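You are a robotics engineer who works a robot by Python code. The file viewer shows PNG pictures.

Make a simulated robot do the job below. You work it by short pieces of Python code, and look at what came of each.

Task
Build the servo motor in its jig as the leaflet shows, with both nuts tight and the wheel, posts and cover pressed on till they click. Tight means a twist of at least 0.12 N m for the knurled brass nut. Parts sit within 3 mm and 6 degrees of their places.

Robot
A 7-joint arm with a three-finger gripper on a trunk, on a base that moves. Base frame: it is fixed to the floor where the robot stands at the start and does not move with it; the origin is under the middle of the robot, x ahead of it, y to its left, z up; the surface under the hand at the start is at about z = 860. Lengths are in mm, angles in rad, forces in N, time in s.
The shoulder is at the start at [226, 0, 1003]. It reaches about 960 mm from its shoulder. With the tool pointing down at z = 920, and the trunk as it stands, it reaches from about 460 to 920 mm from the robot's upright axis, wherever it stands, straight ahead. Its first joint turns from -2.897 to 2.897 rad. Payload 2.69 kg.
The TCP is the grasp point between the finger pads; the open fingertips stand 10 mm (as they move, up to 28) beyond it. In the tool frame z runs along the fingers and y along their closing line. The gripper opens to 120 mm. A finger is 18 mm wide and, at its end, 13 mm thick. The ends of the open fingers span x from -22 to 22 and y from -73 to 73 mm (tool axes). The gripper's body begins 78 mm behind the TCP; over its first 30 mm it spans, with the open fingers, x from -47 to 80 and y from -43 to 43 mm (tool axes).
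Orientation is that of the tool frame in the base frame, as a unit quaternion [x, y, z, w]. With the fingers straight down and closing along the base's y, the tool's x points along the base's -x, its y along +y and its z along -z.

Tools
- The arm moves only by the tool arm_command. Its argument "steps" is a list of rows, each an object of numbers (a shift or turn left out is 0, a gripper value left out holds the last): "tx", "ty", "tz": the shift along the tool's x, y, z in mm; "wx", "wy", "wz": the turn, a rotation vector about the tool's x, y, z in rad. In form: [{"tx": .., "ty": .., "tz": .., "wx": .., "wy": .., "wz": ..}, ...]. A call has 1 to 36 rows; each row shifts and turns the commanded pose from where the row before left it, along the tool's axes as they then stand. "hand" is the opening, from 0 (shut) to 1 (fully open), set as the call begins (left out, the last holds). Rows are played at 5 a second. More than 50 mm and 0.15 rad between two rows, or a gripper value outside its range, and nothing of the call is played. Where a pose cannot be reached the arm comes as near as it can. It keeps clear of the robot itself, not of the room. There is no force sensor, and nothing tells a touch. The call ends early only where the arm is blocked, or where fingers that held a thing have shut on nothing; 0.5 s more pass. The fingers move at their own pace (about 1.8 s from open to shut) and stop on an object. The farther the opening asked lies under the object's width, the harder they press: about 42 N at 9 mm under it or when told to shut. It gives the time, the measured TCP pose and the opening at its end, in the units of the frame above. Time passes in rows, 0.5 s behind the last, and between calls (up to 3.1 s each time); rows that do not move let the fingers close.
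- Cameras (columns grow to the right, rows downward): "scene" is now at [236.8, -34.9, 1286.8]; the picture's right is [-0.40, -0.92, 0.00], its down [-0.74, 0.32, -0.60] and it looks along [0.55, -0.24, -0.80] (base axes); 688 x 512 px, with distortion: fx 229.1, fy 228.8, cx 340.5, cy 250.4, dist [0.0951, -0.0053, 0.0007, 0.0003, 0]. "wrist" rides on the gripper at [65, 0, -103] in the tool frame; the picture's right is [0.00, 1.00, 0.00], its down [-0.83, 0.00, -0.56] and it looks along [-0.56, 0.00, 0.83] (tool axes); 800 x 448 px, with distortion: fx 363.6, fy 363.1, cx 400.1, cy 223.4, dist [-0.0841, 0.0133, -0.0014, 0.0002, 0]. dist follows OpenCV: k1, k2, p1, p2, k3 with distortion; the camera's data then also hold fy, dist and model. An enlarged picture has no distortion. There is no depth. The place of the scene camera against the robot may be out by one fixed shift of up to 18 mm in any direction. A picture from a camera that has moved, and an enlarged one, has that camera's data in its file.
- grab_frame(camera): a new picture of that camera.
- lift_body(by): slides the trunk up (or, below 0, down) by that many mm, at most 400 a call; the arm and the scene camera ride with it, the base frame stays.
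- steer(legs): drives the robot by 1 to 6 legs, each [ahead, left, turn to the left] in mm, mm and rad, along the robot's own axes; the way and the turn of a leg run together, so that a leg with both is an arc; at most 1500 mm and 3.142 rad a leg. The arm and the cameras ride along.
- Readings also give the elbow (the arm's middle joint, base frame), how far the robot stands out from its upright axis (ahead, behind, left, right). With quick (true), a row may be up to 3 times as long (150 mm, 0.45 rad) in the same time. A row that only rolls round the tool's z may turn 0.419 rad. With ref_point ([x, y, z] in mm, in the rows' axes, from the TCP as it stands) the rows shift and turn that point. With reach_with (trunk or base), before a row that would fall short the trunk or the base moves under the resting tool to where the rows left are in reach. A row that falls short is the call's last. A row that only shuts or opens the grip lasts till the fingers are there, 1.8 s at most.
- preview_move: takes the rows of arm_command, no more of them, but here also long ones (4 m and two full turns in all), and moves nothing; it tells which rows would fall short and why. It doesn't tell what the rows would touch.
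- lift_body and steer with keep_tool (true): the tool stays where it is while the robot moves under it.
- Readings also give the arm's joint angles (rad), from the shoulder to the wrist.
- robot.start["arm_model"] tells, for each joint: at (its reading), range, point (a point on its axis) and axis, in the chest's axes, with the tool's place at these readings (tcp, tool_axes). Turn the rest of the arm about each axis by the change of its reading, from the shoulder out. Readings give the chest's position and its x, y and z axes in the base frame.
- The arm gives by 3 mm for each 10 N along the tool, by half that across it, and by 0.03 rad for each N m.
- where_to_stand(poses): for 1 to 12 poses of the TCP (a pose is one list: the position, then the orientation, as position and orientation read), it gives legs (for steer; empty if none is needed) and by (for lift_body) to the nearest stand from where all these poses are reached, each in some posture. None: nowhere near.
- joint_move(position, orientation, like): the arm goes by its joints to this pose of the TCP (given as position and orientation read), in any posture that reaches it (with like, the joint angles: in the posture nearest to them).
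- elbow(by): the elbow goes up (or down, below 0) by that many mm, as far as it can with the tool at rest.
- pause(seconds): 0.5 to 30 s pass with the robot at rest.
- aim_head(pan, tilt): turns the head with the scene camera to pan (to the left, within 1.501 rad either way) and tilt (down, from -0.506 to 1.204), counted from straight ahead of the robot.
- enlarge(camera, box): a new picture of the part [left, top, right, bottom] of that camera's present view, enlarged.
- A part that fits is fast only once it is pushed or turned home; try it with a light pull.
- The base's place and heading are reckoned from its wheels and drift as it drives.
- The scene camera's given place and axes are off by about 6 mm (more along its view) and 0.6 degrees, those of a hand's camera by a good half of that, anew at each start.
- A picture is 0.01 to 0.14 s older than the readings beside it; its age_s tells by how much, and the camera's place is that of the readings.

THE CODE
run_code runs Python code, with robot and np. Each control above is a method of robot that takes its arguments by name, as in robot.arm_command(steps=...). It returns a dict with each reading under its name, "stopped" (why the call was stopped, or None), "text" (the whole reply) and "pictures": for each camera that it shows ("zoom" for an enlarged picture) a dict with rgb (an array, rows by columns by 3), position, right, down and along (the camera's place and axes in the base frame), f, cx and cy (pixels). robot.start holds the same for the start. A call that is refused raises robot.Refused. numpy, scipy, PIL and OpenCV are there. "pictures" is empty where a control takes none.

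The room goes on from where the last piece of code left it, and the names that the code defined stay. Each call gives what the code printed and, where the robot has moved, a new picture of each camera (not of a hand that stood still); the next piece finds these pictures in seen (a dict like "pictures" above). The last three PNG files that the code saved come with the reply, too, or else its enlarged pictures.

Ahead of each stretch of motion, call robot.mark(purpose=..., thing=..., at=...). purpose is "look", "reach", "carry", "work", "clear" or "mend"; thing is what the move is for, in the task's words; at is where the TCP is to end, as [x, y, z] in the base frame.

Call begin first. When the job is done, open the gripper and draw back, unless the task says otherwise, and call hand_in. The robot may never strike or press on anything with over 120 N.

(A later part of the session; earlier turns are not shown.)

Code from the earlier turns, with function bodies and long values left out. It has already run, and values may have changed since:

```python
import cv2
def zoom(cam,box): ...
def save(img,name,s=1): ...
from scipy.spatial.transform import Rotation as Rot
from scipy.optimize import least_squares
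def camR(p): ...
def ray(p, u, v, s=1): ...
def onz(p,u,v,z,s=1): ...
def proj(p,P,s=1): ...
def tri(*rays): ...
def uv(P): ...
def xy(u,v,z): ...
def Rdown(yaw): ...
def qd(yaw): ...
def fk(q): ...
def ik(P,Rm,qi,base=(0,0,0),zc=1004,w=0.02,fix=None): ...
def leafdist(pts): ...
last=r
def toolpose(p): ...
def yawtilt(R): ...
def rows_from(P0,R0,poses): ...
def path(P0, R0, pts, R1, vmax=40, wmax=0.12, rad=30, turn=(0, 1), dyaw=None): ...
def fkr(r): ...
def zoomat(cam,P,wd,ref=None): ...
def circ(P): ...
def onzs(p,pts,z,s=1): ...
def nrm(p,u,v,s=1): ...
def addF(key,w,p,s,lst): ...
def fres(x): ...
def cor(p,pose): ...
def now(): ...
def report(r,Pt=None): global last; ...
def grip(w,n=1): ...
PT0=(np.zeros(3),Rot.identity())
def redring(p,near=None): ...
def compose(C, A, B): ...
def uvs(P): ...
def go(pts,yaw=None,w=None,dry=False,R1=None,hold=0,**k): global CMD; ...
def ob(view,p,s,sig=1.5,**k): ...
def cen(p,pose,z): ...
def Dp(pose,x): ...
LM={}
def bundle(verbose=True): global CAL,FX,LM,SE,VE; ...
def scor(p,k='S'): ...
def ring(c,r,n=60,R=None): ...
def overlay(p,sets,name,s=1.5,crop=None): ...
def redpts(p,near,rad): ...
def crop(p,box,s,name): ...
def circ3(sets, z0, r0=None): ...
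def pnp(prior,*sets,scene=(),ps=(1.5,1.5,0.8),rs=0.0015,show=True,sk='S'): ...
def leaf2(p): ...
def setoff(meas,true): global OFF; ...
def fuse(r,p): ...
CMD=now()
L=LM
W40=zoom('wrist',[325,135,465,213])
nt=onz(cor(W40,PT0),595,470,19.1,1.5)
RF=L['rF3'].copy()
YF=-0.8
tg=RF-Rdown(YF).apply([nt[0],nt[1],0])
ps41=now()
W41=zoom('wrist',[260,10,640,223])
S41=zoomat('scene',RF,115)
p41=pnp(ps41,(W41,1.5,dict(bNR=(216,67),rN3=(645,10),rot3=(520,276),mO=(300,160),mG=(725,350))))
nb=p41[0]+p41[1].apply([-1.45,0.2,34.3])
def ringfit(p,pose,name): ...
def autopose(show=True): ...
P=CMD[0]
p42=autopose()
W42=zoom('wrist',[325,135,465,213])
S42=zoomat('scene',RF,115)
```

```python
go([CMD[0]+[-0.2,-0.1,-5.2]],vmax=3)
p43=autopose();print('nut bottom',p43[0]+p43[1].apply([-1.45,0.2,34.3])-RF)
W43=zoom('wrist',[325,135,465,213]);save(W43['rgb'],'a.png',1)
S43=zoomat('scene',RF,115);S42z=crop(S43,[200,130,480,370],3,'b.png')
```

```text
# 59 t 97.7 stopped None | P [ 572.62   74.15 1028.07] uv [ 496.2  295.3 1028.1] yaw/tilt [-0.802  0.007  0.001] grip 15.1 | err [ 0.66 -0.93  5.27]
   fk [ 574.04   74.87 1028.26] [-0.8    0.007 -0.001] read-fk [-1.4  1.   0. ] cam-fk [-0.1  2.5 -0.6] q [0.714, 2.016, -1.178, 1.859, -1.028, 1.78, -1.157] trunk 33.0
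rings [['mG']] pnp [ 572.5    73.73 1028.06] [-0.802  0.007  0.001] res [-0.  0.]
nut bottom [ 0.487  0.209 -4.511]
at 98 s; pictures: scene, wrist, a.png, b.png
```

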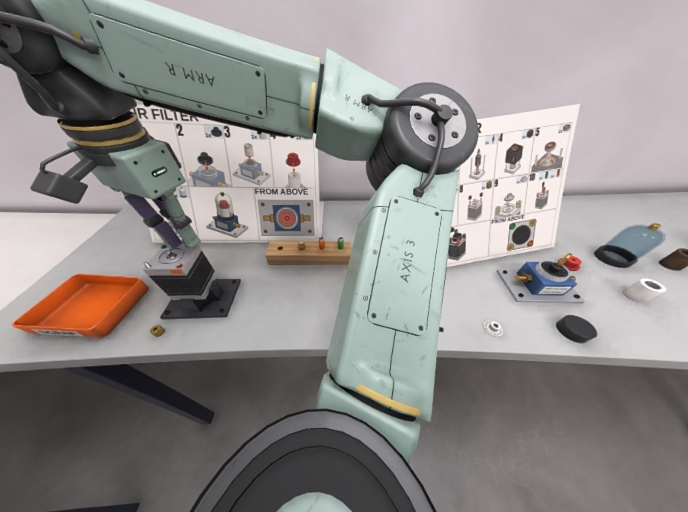

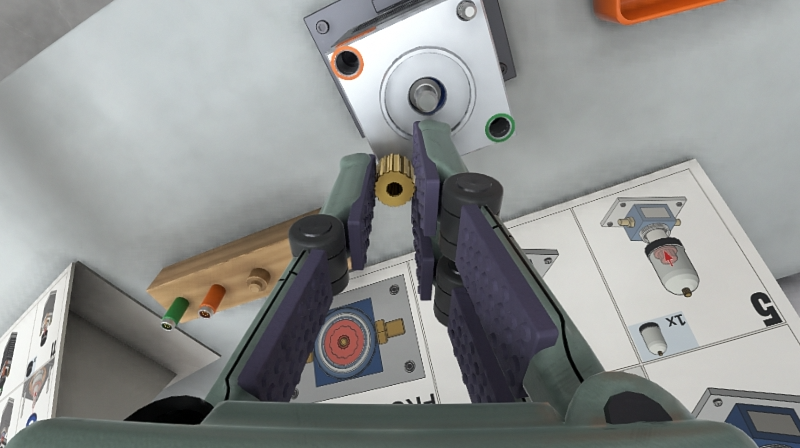

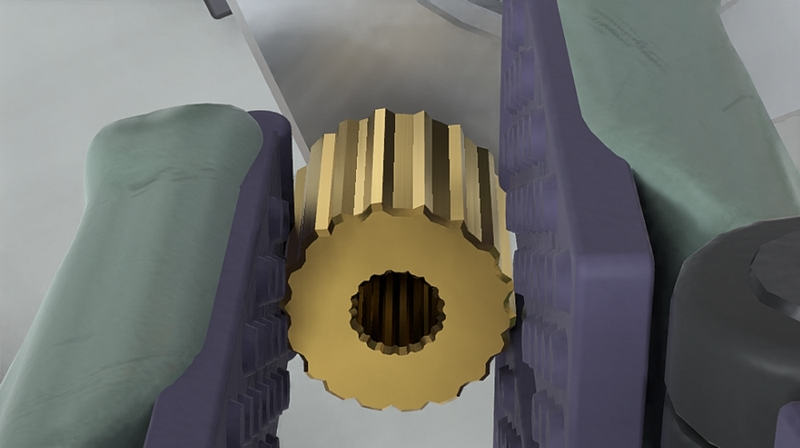

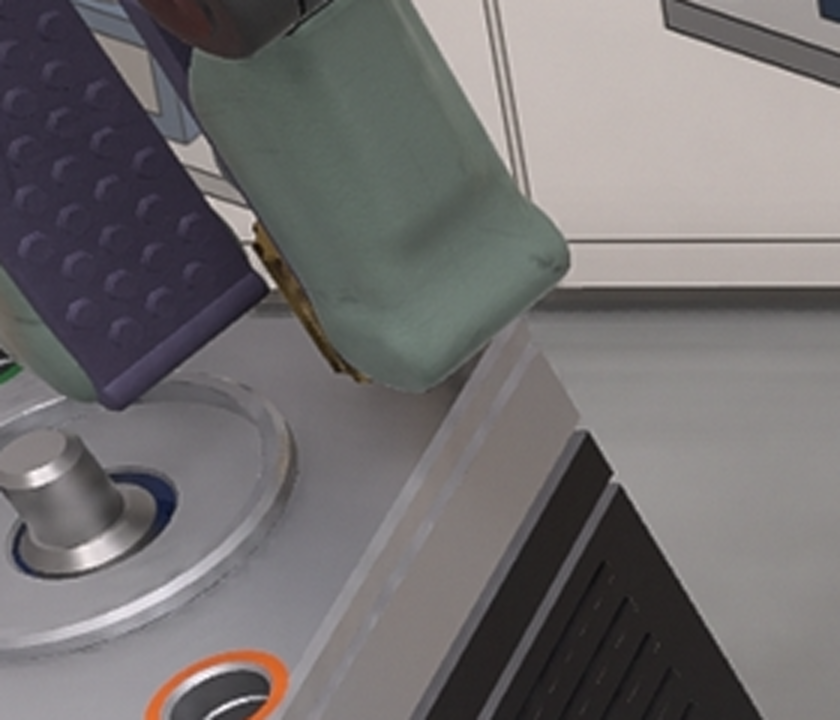

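```python
def roll(ang,ref=(0,0,0),step=0.32,dz=0.0,w=None,hold=0):
    global CMD
    for n in range(1,36):
        wg=np.minimum(np.minimum(np.arange(1,n+1),np.arange(n,0,-1))/2.0,1);a=wg/wg.sum()
        if a.max()*abs(ang)<=step: break
    rows=[dict(wz=0.0)]*hold+[dict(wz=float(x*ang),tz=float(x*dz)) for x in a]
    kw={} if w is None else dict(hand=float(w)/120)
    if np.any(ref): kw['ref_point']=[float(x) for x in ref]
    try: r=robot.arm_command(steps=rows,**kw)
    except robot.Refused as e:
        print('refused:',e);r=robot.arm_command(steps=rows,quick=True,**kw)
    R1=CMD[1]*Rot.from_rotvec([0,0,ang]);CMD=(CMD[0]+CMD[1].apply(np.array(ref)+[0,0,dz])-R1.apply(np.array(ref,float)),R1)
    if r['stopped'] or 'short' in r['text']: print(r['text'])
    return report(r,CMD[0])
robot.mark(purpose='work',thing='first knurled brass nut',at=[574,74,1023])
roll(3.85,ref=(-1.45,0.2,0))
p44=autopose();print('nut bottom',p44[0]+p44[1].apply([-1.45,0.2,34.3])-RF)
W44=zoom('wrist',[325,135,465,213]);save(W44['rgb'],'a.png',1)
S44=zoomat('scene',RF,115);S42z=crop(S44,[200,130,480,370],3,'b.png')
```

```text
# 60 t 100.9 stopped None | P [ 573.59   72.34 1028.12] uv [ 497.8  294.  1028.1] yaw/tilt [ 1.632  0.006 -0.007] grip 15.1 | err [ 0.19 -0.41  5.32]
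   fk [ 574.89   74.6  1027.65] [ 1.633  0.007 -0.005] read-fk [-1.1 -0.4  0.9] cam-fk [-0.  -0.7  0.6] q [0.744, 2.079, -1.222, 1.857, -0.988, 1.723, 2.649] trunk 33.0
rings [] nut bottom [ 0.118  0.892 -4.469]
at 101 s; pictures: scene, wrist, a.png, b.png
```

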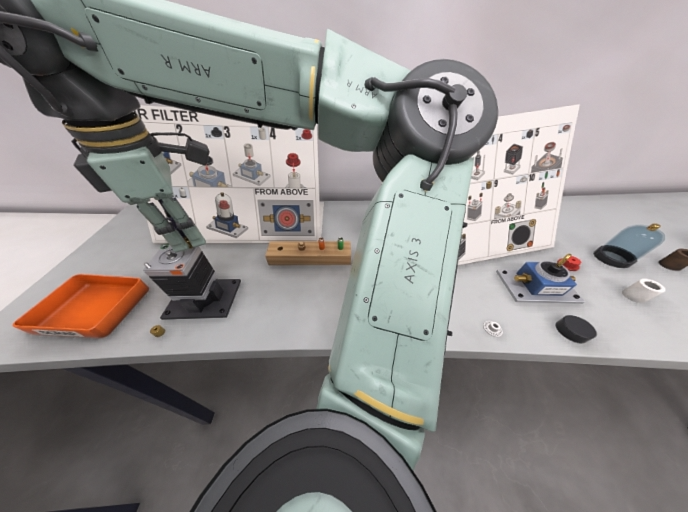

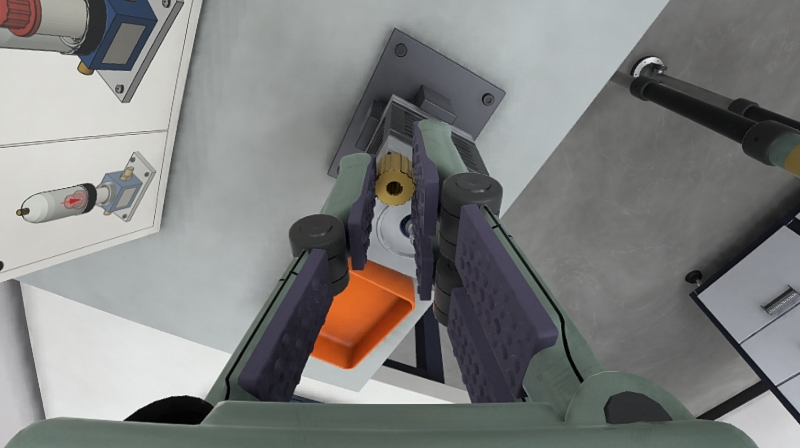

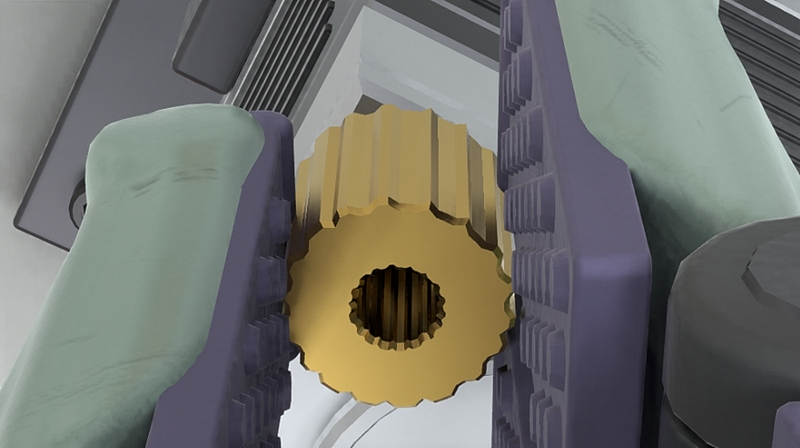

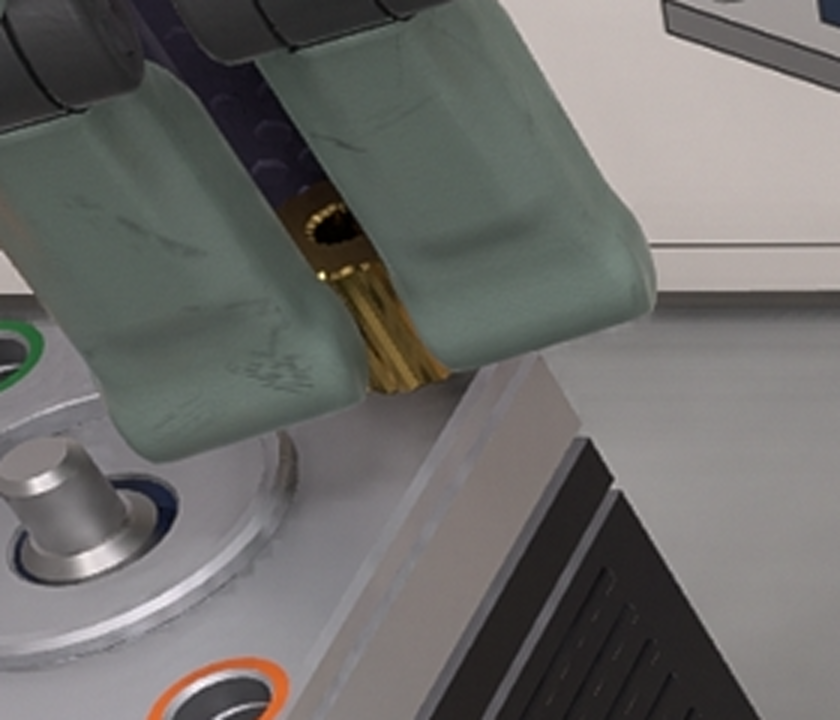

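```python
def onaxis(p,u,v,A,s=1):
    o,d=ray(p,u,v,s);t=((A[:2]-o[:2])@d[:2])/(d[:2]@d[:2]);P=o+d*t;return P[2].round(2),np.linalg.norm(P[:2]-A[:2]).round(2)
sc=scor(S42z,'B');print('nut top',onaxis(sc,340,224,RF),'shaft',onaxis(sc,31,460,L['rot3']))
r=robot.arm_command(steps=[dict(tz=-4.5)],hand=23/120);CMD=(CMD[0]+[0,0,4.5],CMD[1]);report(r,CMD[0])
roll(-3.85,ref=(-0.75,0.1,0),step=0.4)
p45=autopose()
W45=zoom('wrist',[325,135,465,213]);save(W45['rgb'],'a.png',1)
S45=zoomat('scene',RF,115);S45z=crop(S45,[200,130,480,370],3,'b.png')
```

```text
nut top (np.float64(1007.42), np.float64(0.28)) shaft (np.float64(998.52), np.float64(0.42))
# 61 t 101.6 stopped None | P [ 573.53   73.88 1027.66] uv [ 497.1  295.4 1027.7] yaw/tilt [ 1.633 -0.001 -0.004] grip 22.8 | err [0.13 1.13 0.36]
   fk [ 574.1    76.79 1027.47] [ 1.635 -0.001 -0.003] read-fk [-0.4 -1.8 -0.3] cam-fk [ 1.5 -1.3  0.9] q [0.74, 2.079, -1.223, 1.854, -0.981, 1.724, 2.649] trunk 33.0
# 62 t 104.2 stopped None | P [ 573.21   73.82 1027.8 ] uv [ 496.9  295.2 1027.8] yaw/tilt [-0.798  0.002  0.   ] grip 22.8 | err [ 0.55 -0.14  0.5 ]
   fk [ 574.54   76.52 1027.68] [-0.797  0.003 -0.   ] read-fk [-1.  -1.4 -0.3] cam-fk [-0.2 -1.   0.6] q [0.663, 1.908, -1.115, 1.855, -1.1, 1.881, -1.107] trunk 33.0
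rings [['mG']] pnp [ 574.48   72.76 1027.86] [-0.798  0.002  0.   ] res [0.  0.1]
at 104 s; pictures: scene, wrist, a.png, b.png
```

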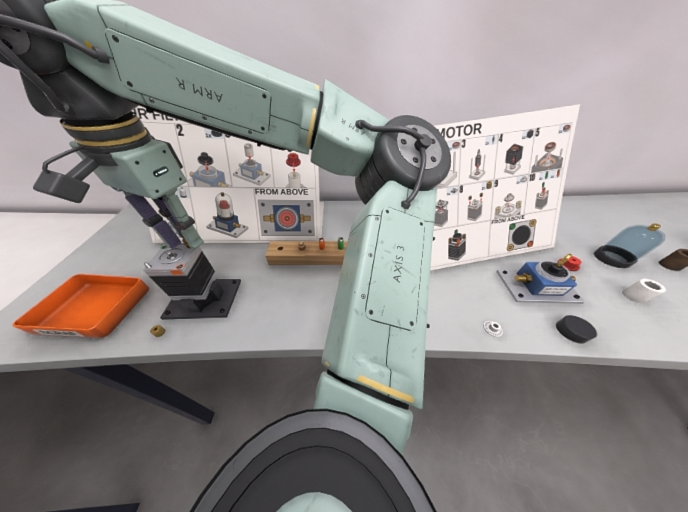

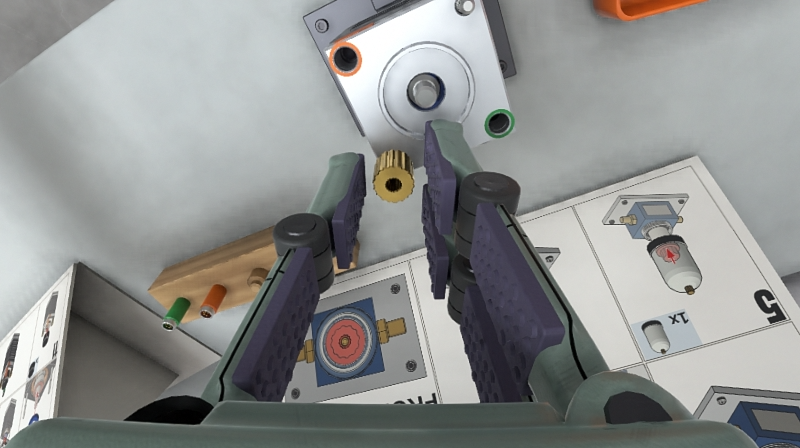

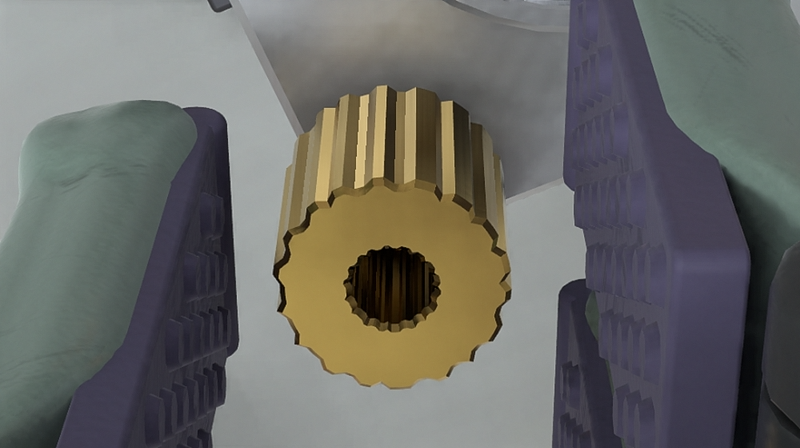

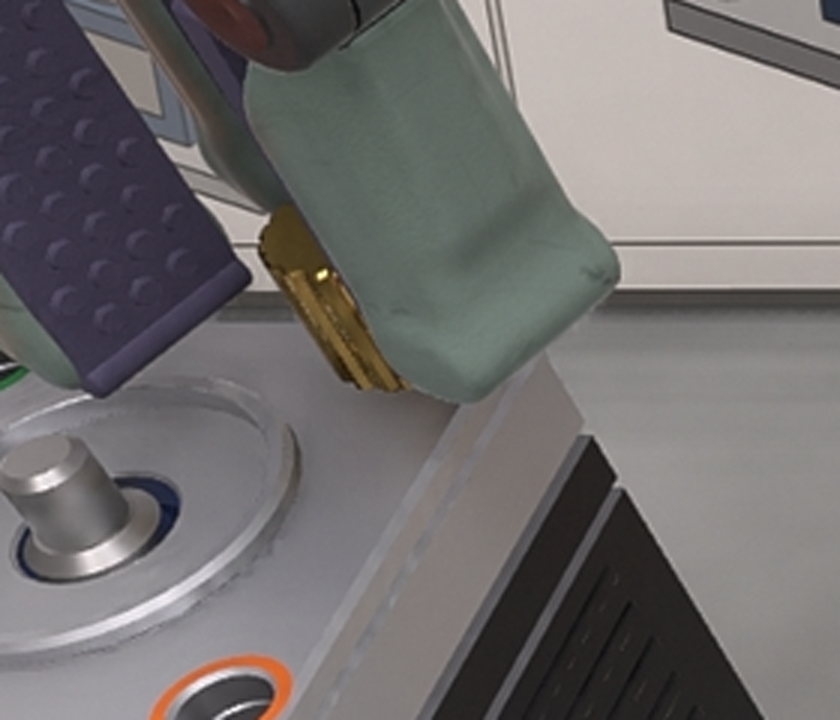

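```python
from scipy.ndimage import map_coordinates
def ringfit(p,pose,name):
    q=cor(p,pose);im=cv2.GaussianBlur(p['rgb'].astype(np.float32),(0,0),0.7)
    d=(im[...,0]-im[...,2]) if name=='mO' else (im[...,1]-im[...,0]);d=d/(im.sum(2)+30)
    m=(d>0.1).astype(float);C=LM[name].copy()
    def samp(P): uv_=proj(q,P);return map_coordinates(m,[uv_[:,1],uv_[:,0]],order=1)
    g=np.arange(-4,4.1,0.5);best=max(((samp(ring(C+[a,b,0],5.6,40)).sum()-samp(ring(C+[a,b,0],4.0,40)).sum()-samp(ring(C+[a,b,0],7.2,40)).sum(),a,b) for a in g for b in g));C+=[best[1],best[2],0]
    rs=np.arange(4.0,7.3,0.05);pts=[]
    for t in np.linspace(0,2*np.pi,60,endpoint=False):
        e=np.array([np.cos(t),np.sin(t),0]);v=samp(C+rs[:,None]*e)
        if 0.85<v.sum()*0.05<1.7 and v[0]<0.5 and v[-1]<0.5: pts.append(C+e*(v@rs)/v.sum())
    if len(pts)<24: return None
    (x,y,r_),e=circ(pts)
    if not 5.2<r_<6.1 or e>0.08: return None
    return tuple(proj(q,[x,y,C[2]])[0])
def nutz(A,pose,z0,name=None):
    p=zoom('wrist',[325,135,465,213]);q=cor(p,pose);im=cv2.GaussianBlur(p['rgb'].astype(np.float32),(0,0),0.8)
    m=((im[...,0]-im[...,2])/(im.sum(2)+20)>0.15)&(im[...,1]>0.62*im[...,0])
    n,lab,st,_=cv2.connectedComponentsWithStats(m.astype(np.uint8));k=1+np.argmax(st[1:,4])
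    h=cv2.convexHull(np.argwhere(lab==k)[:,::-1].astype(np.int32))[:,0];h=h[h[:,1]>h[:,1].max()-95]
    P=onzs(q,h,z0);s=least_squares(lambda x:np.linalg.norm(P[:,:2]-x,axis=1)-7.98,A[:2],loss='soft_l1',f_scale=0.1)
    u,v=proj(q,[s.x[0],s.x[1],z0])[0];z,e=onaxis(q,u,v,A)
    if name: save(p['rgb'],name)
    print('nut top z',z+0.5,'side',e,'in tool',pose[1].inv().apply(np.array([A[0],A[1],z+0.5])-pose[0]).round(2));return z+0.5,p
p45=autopose();nutz(RF,p45,1008);
```

```text
rings [['mO'], ['mG']] pnp [ 573.81   73.23 1027.84] [-0.807  0.003  0.001] res [ 0.7 -2.7 -0.8  3.8]
nut top z 1007.58 side 0.53 in tool [-0.1  -0.75 20.26]
at 104 s; pictures: 483_zoom.png, 484_zoom.png, 485_zoom.png
```

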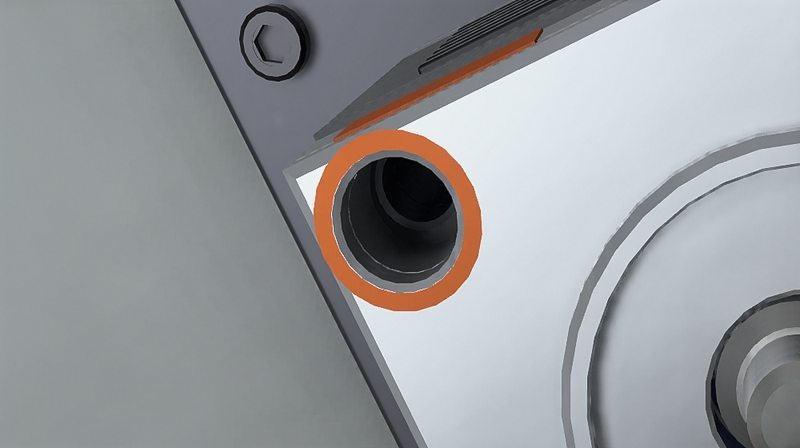

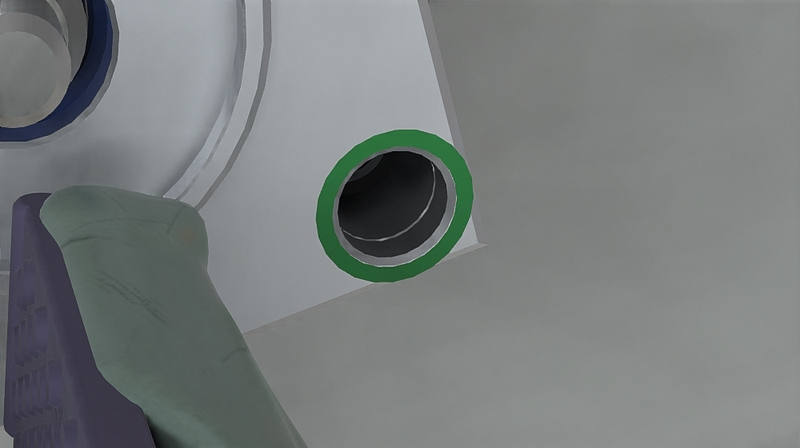

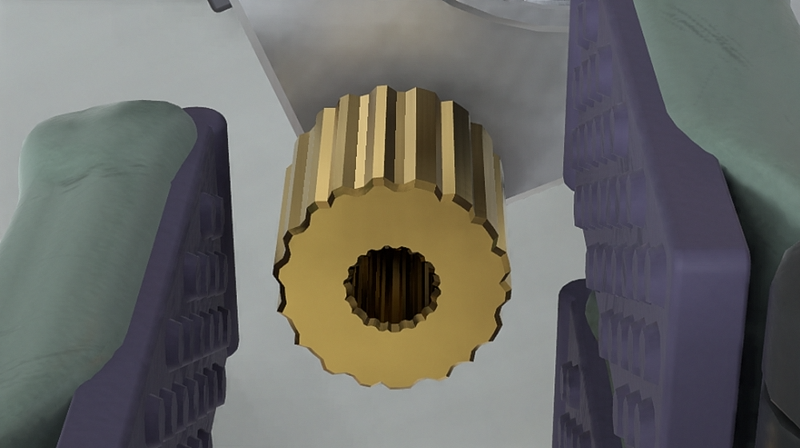

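```python
def stroke(ang,dz,tag='a'):
    grip(6)
    a=zoom('wrist',[325,135,465,213])['rgb']
    P,R=roll(ang,dz=dz,ref=(0,0.2,0),step=0.36)
    b=zoom('wrist',[325,135,465,213])['rgb']
    print('   yaw lag',round(float((R*CMD[1].inv()).as_rotvec()[2]),4))
    save(np.hstack([a[:,200:600],b[:,200:600]]),tag+'.png')
stroke(3.85,1.8)
grip(23)
roll(-3.85,ref=(0,0.2,0),step=0.4)
p46=autopose();nutz(RF,p46,1006.5);
```

```text
# 63 t 105.2 stopped None | P [ 572.65   72.81 1028.8 ] uv [ 496.8  294.  1028.8] yaw/tilt [-0.799  0.001 -0.002] grip 13.9 | err None
   fk [ 573.96   75.75 1028.15] [-0.798  0.001 -0.003] read-fk [-0.6 -0.8  0.5] cam-fk [-0.6 -2.4  1.5] q [0.663, 1.909, -1.114, 1.855, -1.098, 1.885, -1.105] trunk 33.0
# 64 t 108.2 stopped None | P [ 573.4    72.42 1027.99] uv [ 497.6  294.  1028. ] yaw/tilt [ 1.63   0.004 -0.009] grip 13.5 | err [ 0.39 -1.69  2.49]
   fk [ 574.31   73.52 1027.64] [ 1.63   0.002 -0.007] read-fk [-0.1  2.   0.9] cam-fk [0.2 0.4 0.2] q [0.723, 2.04, -1.196, 1.852, -1.012, 1.766, 2.677] trunk 33.0
   yaw lag -0.0028
# 65 t 108.9 stopped None | P [ 573.39   74.12 1025.66] uv [ 496.9  295.5 1025.7] yaw/tilt [ 1.63   0.003 -0.004] grip 22.6 | err None
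   fk [ 573.24   75.86 1025.62] [ 1.631  0.003 -0.004] read-fk [ 1.4 -0.1  0.3] cam-fk [ 1.8  0.5 -0.2] q [0.724, 2.039, -1.197, 1.859, -1.011, 1.758, 2.681] trunk 33.0
# 66 t 111.7 stopped None | P [ 571.87   75.29 1025.71] uv [ 495.1  296.  1025.7] yaw/tilt [-0.796 -0.001 -0.003] grip 22.6 | err [-0.8   1.33  0.21]
   fk [ 572.62   76.61 1025.44] [-0.794 -0.    -0.005] read-fk [-0.1  0.7  1.1] cam-fk [ 0.6  1.  -0.2] q [0.656, 1.904, -1.114, 1.859, -1.101, 1.887, -1.1] trunk 33.0
rings [['mO'], ['mG']] pnp [ 572.76   74.78 1025.68] [-0.794 -0.001 -0.004] res [-0.4  1.2  0.5 -1.3]
nut top z 1007.51 side 0.31 in tool [-1.94 -0.98 18.18]
at 112 s; pictures: scene, wrist, a.png
```

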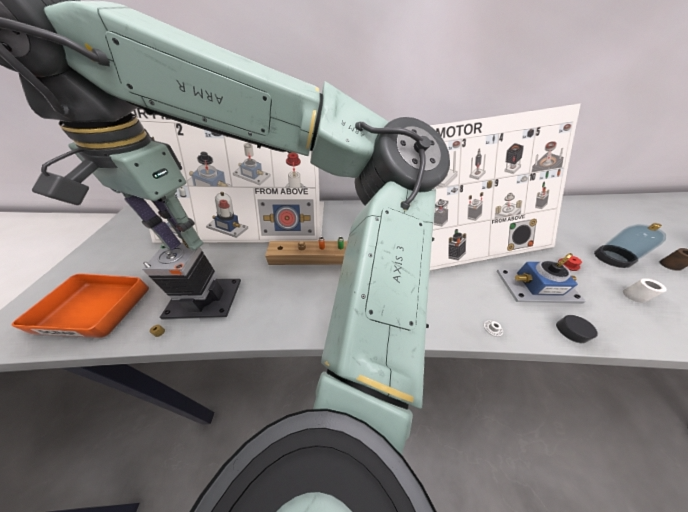

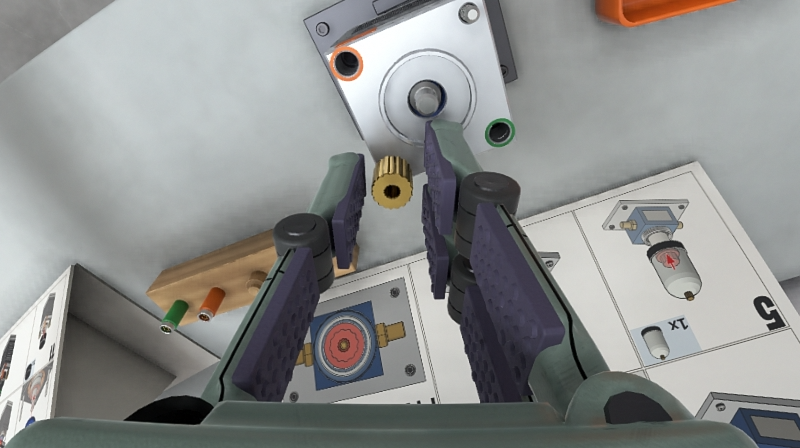

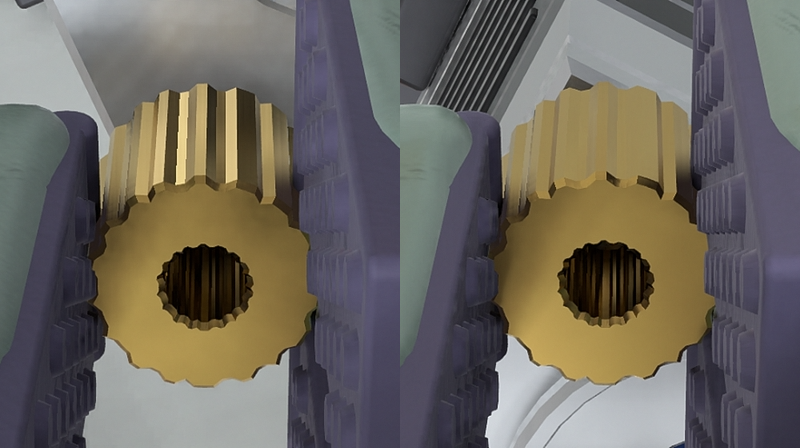

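```python
S46=zoomat('scene',RF,115);S46z=crop(S46,[230,170,430,310],5,'x.png')
overlay(scor(S46z,'B'),[ring([RF[0],RF[1],988.4],8),ring([RF[0],RF[1],992.5],8),ring([RF[0],RF[1],1007.5],8),[L['rot3'],L['mG']]],'a.png',1)
S45z=crop(S45,[230,170,430,310],5,'x.png')
overlay(scor(S45z,'B'),[ring([RF[0],RF[1],988.4],8),ring([RF[0],RF[1],992.5],8),ring([RF[0],RF[1],1007.5],8),[L['rot3'],L['mG']]],'b.png',1)
S43z=crop(S42,[230,170,430,310],5,'x.png')
overlay(scor(S43z,'B'),[ring([RF[0],RF[1],988.4],8),ring([RF[0],RF[1],992.5],8),ring([RF[0],RF[1],1007.5],8),[L['rot3'],L['mG']]],'c.png',1)
import os;os.remove('x.png')
```

```text
at 112 s; pictures: a.png, b.png, c.png
```

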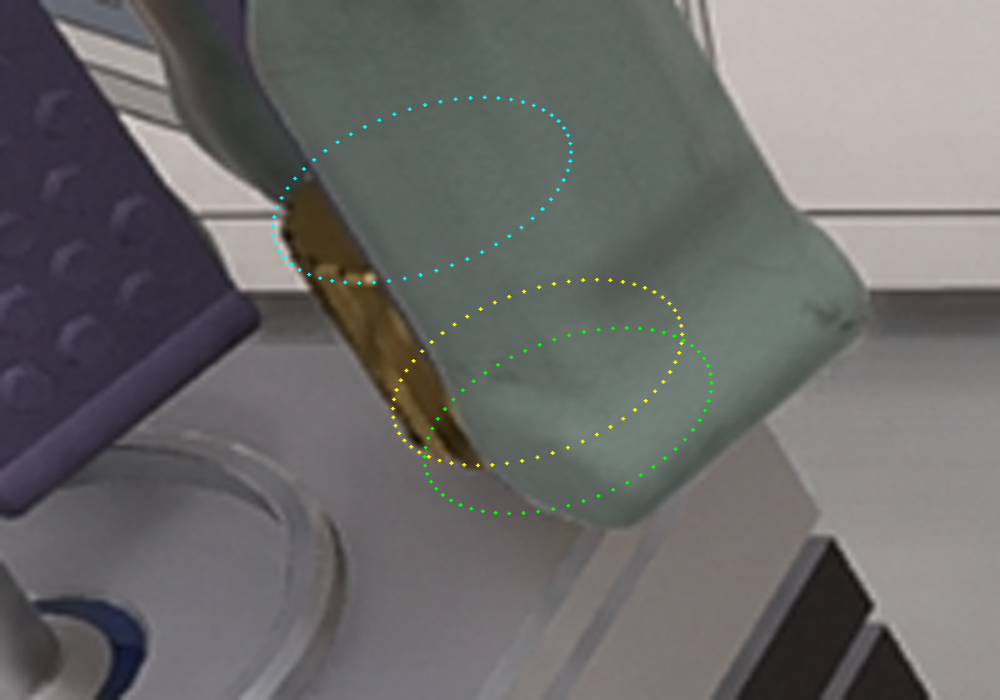

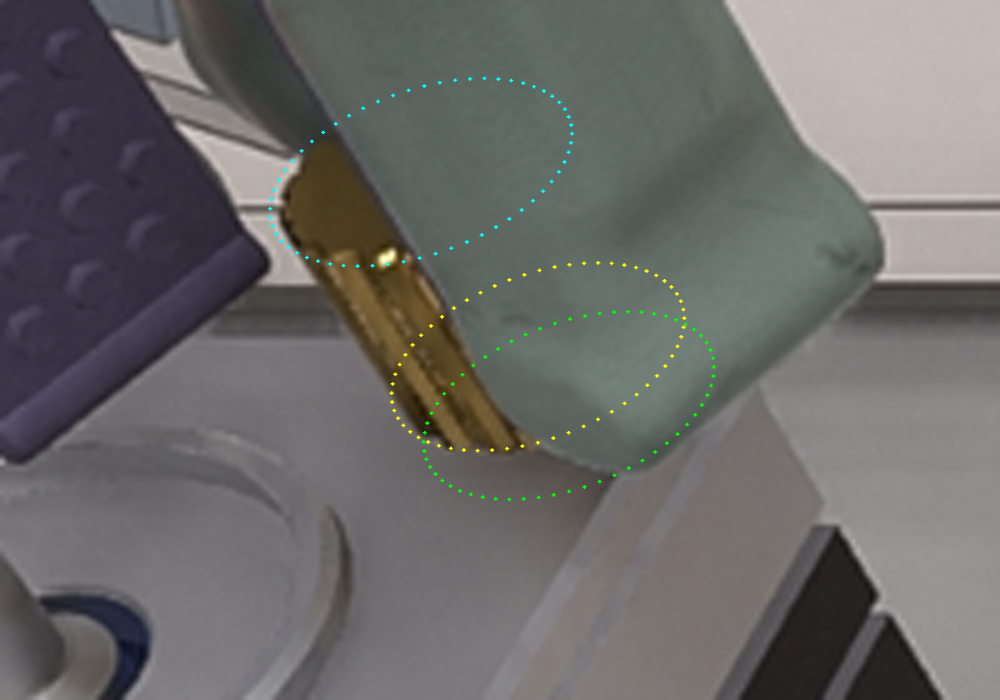

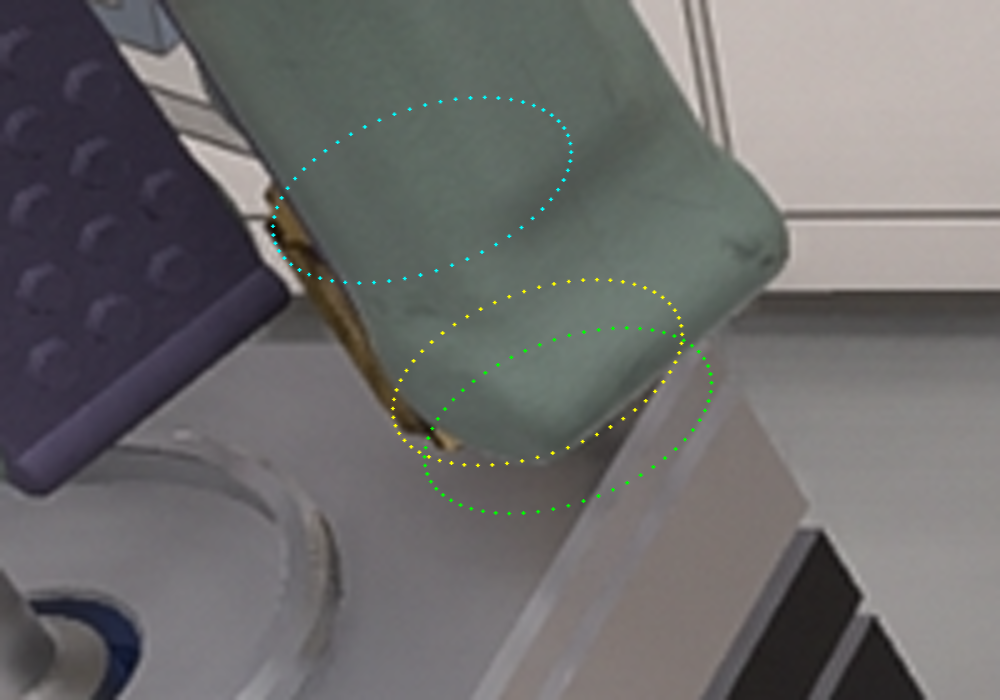

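```python
def shift(d,w=None):
    global CMD
    t=CMD[1].inv().apply(d);kw={} if w is None else dict(hand=float(w)/120)
    r=robot.arm_command(steps=[dict(tx=float(t[0]),ty=float(t[1]),tz=float(t[2]))],**kw);CMD=(CMD[0]+d,CMD[1]);return report(r,CMD[0])
shift(np.array([0.5,-1.0,2.8]))
roll(-1.72,step=0.4)
stroke(5.7,0.8)
p47=now();S47=zoomat('scene',RF,115);S47z=crop(S47,[230,170,430,310],5,'b.png')
overlay(scor(S47z,'B'),[ring([RF[0],RF[1],988.4],8),ring([RF[0],RF[1],992.5],8),ring([RF[0],RF[1],1007.5],8),[L['rot3'],L['mG']]],'b.png',1)
S44z=crop(S44,[230,170,430,310],5,'c.png')
overlay(scor(S44z,'B'),[ring([RF[0],RF[1],988.4],8),ring([RF[0],RF[1],992.5],8),ring([RF[0],RF[1],1007.5],8),[L['rot3'],L['mG']]],'c.png',1)
```

```text
# 67 t 112.3 stopped None | P [ 573.54   73.47 1028.1 ] uv [ 497.3  295.  1028.1] yaw/tilt [-0.798 -0.    -0.005] grip 22.6 | err [ 0.38  0.51 -0.2 ]
   fk [ 574.21   75.33 1028.09] [-0.8    0.    -0.006] read-fk [0.1 0.1 0.2] cam-fk [ 0.7  0.  -0.2] q [0.656, 1.908, -1.112, 1.85, -1.1, 1.892, -1.101] trunk 33.0
# 68 t 114.0 stopped None | P [ 573.35   72.72 1028.33] uv [ 497.4  294.2 1028.3] yaw/tilt [ 0.92  -0.002 -0.005] grip 22.6 | err [ 0.19 -0.24  0.03]
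   fk [ 574.02   74.51 1028.4 ] [ 0.92  -0.001 -0.003] read-fk [ 0.7 -0.4  0.2] cam-fk [ 0.1  0.7 -0.4] q [0.642, 1.876, -1.089, 1.85, -1.119, 1.923, -2.806] trunk 33.0
# 69 t 115.0 stopped None | P [ 573.48   72.09 1028.9 ] uv [ 497.8  293.7 1028.9] yaw/tilt [ 0.919 -0.001 -0.006] grip 13.8 | err None
   fk [ 574.3    73.93 1028.41] [ 0.92   0.    -0.005] read-fk [ 0.6 -0.2  0.4] cam-fk [-0.3  0.4  1.1] q [0.642, 1.876, -1.089, 1.85, -1.121, 1.925, -2.806] trunk 33.0
# 70 t 118.8 stopped None | P [ 573.89   72.49 1028.31] uv [ 498.   294.2 1028.3] yaw/tilt [ 1.498  0.002 -0.006] grip 13.6 | err [ 0.69 -0.58  0.81]
   fk [ 574.29   74.64 1028.06] [ 1.499  0.001 -0.005] read-fk [ 0.6 -0.8  0. ] cam-fk [1.  0.1 0.7] q [0.74, 2.079, -1.22, 1.854, -0.983, 1.728, 2.786] trunk 33.0
   yaw lag -0.0048
at 119 s; pictures: scene, wrist, a.png, b.png, c.png
```

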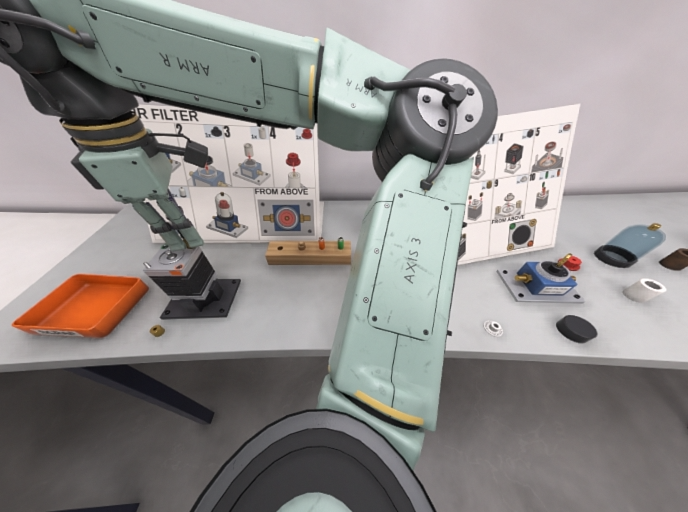

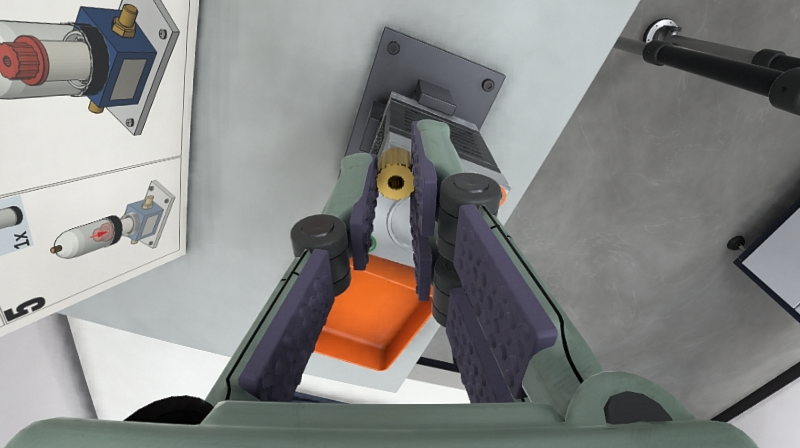

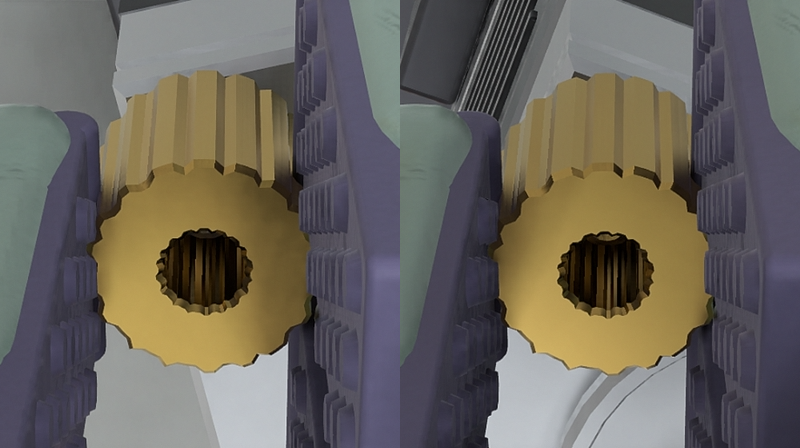

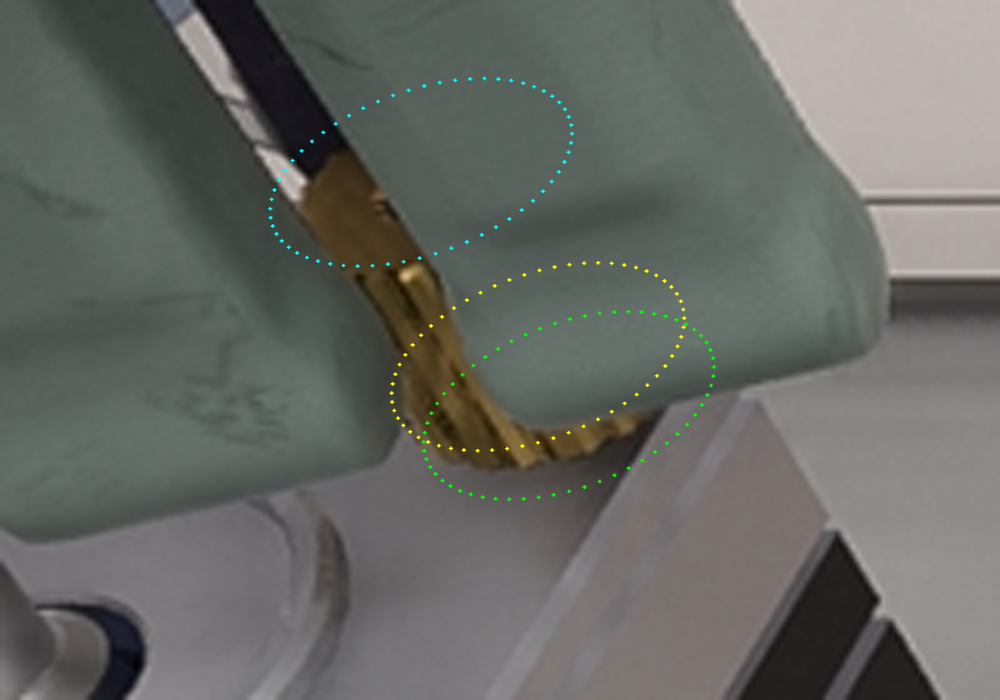

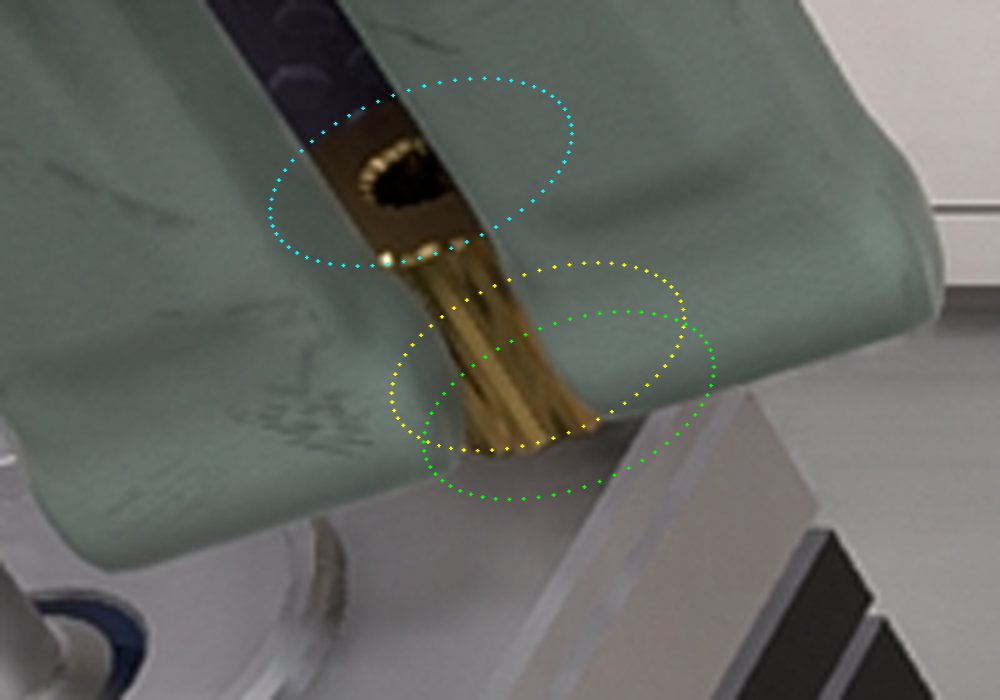

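```python
def gapview(A,name,cr=(230,170,430,310)):
    S=zoomat('scene',A,115);Z=crop(S,list(cr),4,name)
    overlay(scor(Z,'B'),[ring([A[0],A[1],988.4],8)],name,1);return S
for i,dz in enumerate((0.7,0.7,0.5)):
    grip(22);roll(-5.7,ref=(0,0.2,0),step=0.41)
    stroke(5.7,dz,tag='a' if i==1 else 'b')
    if last['stopped']: break
S48=gapview(RF,'c.png')
```

```text
# 71 t 119.3 stopped None | P [ 572.97   74.49 1026.66] uv [ 496.4  295.7 1026.7] yaw/tilt [ 1.504  0.003 -0.006] grip 22.1 | err None
   fk [ 573.43   76.53 1027.6 ] [ 1.506  0.003 -0.004] read-fk [-0.1 -0.8 -1.3] cam-fk [ 1.5  0.4 -1.5] q [0.738, 2.079, -1.22, 1.857, -0.983, 1.724, 2.784] trunk 33.0
# 72 t 122.8 stopped None | P [ 573.31   73.33 1027.68] uv [ 497.2  294.8 1027.7] yaw/tilt [ 0.924 -0.003 -0.005] grip 22.1 | err [0.15 0.37 0.18]
   fk [ 574.72   74.83 1027.02] [ 0.925 -0.003 -0.004] read-fk [-1.6  0.6  1.6] cam-fk [0.2 0.6 0.4] q [0.635, 1.862, -1.086, 1.852, -1.129, 1.932, -2.805] trunk 33.0
# 73 t 124.3 stopped None | P [ 573.35   73.41 1027.74] uv [ 497.2  294.9 1027.7] yaw/tilt [ 0.924 -0.002 -0.006] grip 14.9 | err None
   fk [ 574.69   74.86 1027.42] [ 0.925 -0.001 -0.005] read-fk [-1.5  0.6  1.1] cam-fk [ 0.2  0.7 -0.1] q [0.635, 1.864, -1.086, 1.852, -1.129, 1.932, -2.805] trunk 33.0
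# 74 t 128.7 stopped None | P [ 573.44   72.86 1027.52] uv [ 497.5  294.4 1027.5] yaw/tilt [ 1.502  0.007 -0.004] grip 13.9 | err [ 0.23 -0.21  0.72]
   fk [ 574.22   74.35 1026.96] [ 1.502  0.007 -0.003] read-fk [-1.4  0.6  1.3] cam-fk [1.8 0.5 0.3] q [0.749, 2.086, -1.222, 1.862, -0.981, 1.714, 2.78] trunk 33.0
   yaw lag -0.0012
# 75 t 130.0 stopped None | P [ 572.98   73.06 1027.33] uv [ 497.   294.4 1027.3] yaw/tilt [ 1.503 -0.001 -0.   ] grip 21.9 | err None
   fk [ 573.53   75.17 1027.49] [1.505 0.001 0.   ] read-fk [ 1.  -1.2 -0.2] cam-fk [ 0.1  0.5 -0.3] q [0.745, 2.084, -1.223, 1.857, -0.976, 1.717, 2.777] trunk 33.0
# 76 t 133.6 stopped None | P [ 573.91   72.85 1027.77] uv [ 497.9  294.6 1027.8] yaw/tilt [ 0.924 -0.003 -0.   ] grip 21.9 | err [ 0.75 -0.11  0.97]
   fk [ 575.05   74.63 1028.33] [ 0.926 -0.001  0.002] read-fk [-0.  -0.5 -0.5] cam-fk [-0.6  0.9 -1.1] q [0.637, 1.861, -1.08, 1.852, -1.127, 1.932, -2.805] trunk 33.0
# 77 t 134.7 stopped None | P [ 574.23   72.79 1027.32] uv [ 498.2  294.7 1027.3] yaw/tilt [ 0.925  0.002 -0.002] grip 14.4 | err None
   fk [ 575.51   74.39 1027.98] [ 0.926  0.003 -0.001] read-fk [-1.1  0.  -0.3] cam-fk [ 0.   0.9 -1.7] q [0.637, 1.861, -1.08, 1.854, -1.131, 1.932, -2.805] trunk 33.0
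# 78 t 139.0 stopped None | P [ 574.     73.65 1026.41] uv [ 497.7  295.4 1026.4] yaw/tilt [ 1.504 -0.002 -0.003] grip 14.4 | err [0.8  0.58 0.31]
   fk [ 574.25   74.84 1026.94] [ 1.506 -0.001 -0.001] read-fk [ 0.6  0.3 -0.4] cam-fk [ 1.4  1.9 -1.1] q [0.745, 2.084, -1.227, 1.855, -0.977, 1.717, 2.773] trunk 33.0
   yaw lag 0.0007
# 79 t 140.4 stopped None | P [ 574.13   73.04 1027.48] uv [ 498.   294.8 1027.5] yaw/tilt [ 1.504 -0.001 -0.003] grip 22.1 | err None
   fk [ 574.32   74.79 1027.39] [ 1.506 -0.001 -0.001] read-fk [ 1.2 -0.1  1.1] cam-fk [ 1.   0.5 -0.8] q [0.745, 2.084, -1.227, 1.854, -0.977, 1.717, 2.772] trunk 33.0
# 80 t 143.7 stopped None | P [ 573.13   72.36 1027.55] uv [ 497.4  293.8 1027.5] yaw/tilt [ 0.924 -0.002  0.003] grip 22.1 | err [-0.04 -0.6   1.45]
   fk [ 573.4    74.53 1027.55] [ 0.925 -0.002  0.004] read-fk [-0.  -0.3 -0.2] cam-fk [ 1.9 -0.5  0.1] q [0.642, 1.859, -1.082, 1.857, -1.127, 1.927, -2.805] trunk 33.0
# 81 t 144.9 stopped None | P [ 573.42   72.29 1027.58] uv [ 497.7  293.9 1027.6] yaw/tilt [ 0.92 -0.   -0.  ] grip 14.5 | err None
   fk [ 573.66   74.13 1027.99] [0.921 0.001 0.   ] read-fk [ 0.  -0.  -0.6] cam-fk [ 2.   0.2 -0.6] q [0.641, 1.861, -1.082, 1.857, -1.129, 1.929, -2.801] trunk 33.0
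# 82 t 148.7 stopped None | P [ 573.99   72.43 1026.77] uv [ 498.1  294.2 1026.8] yaw/tilt [ 1.503 -0.002 -0.002] grip 14.5 | err [ 0.79 -0.64  1.17]
   fk [ 573.98   73.35 1027.8 ] [ 1.503 -0.003 -0.001] read-fk [ 1.7  0.9 -1.8] cam-fk [ 1.1  2.  -1.3] q [0.747, 2.086, -1.229, 1.854, -0.974, 1.716, 2.772] trunk 33.0
   yaw lag -0.0004
at 149 s; pictures: scene, wrist, a.png, b.png, c.png
```

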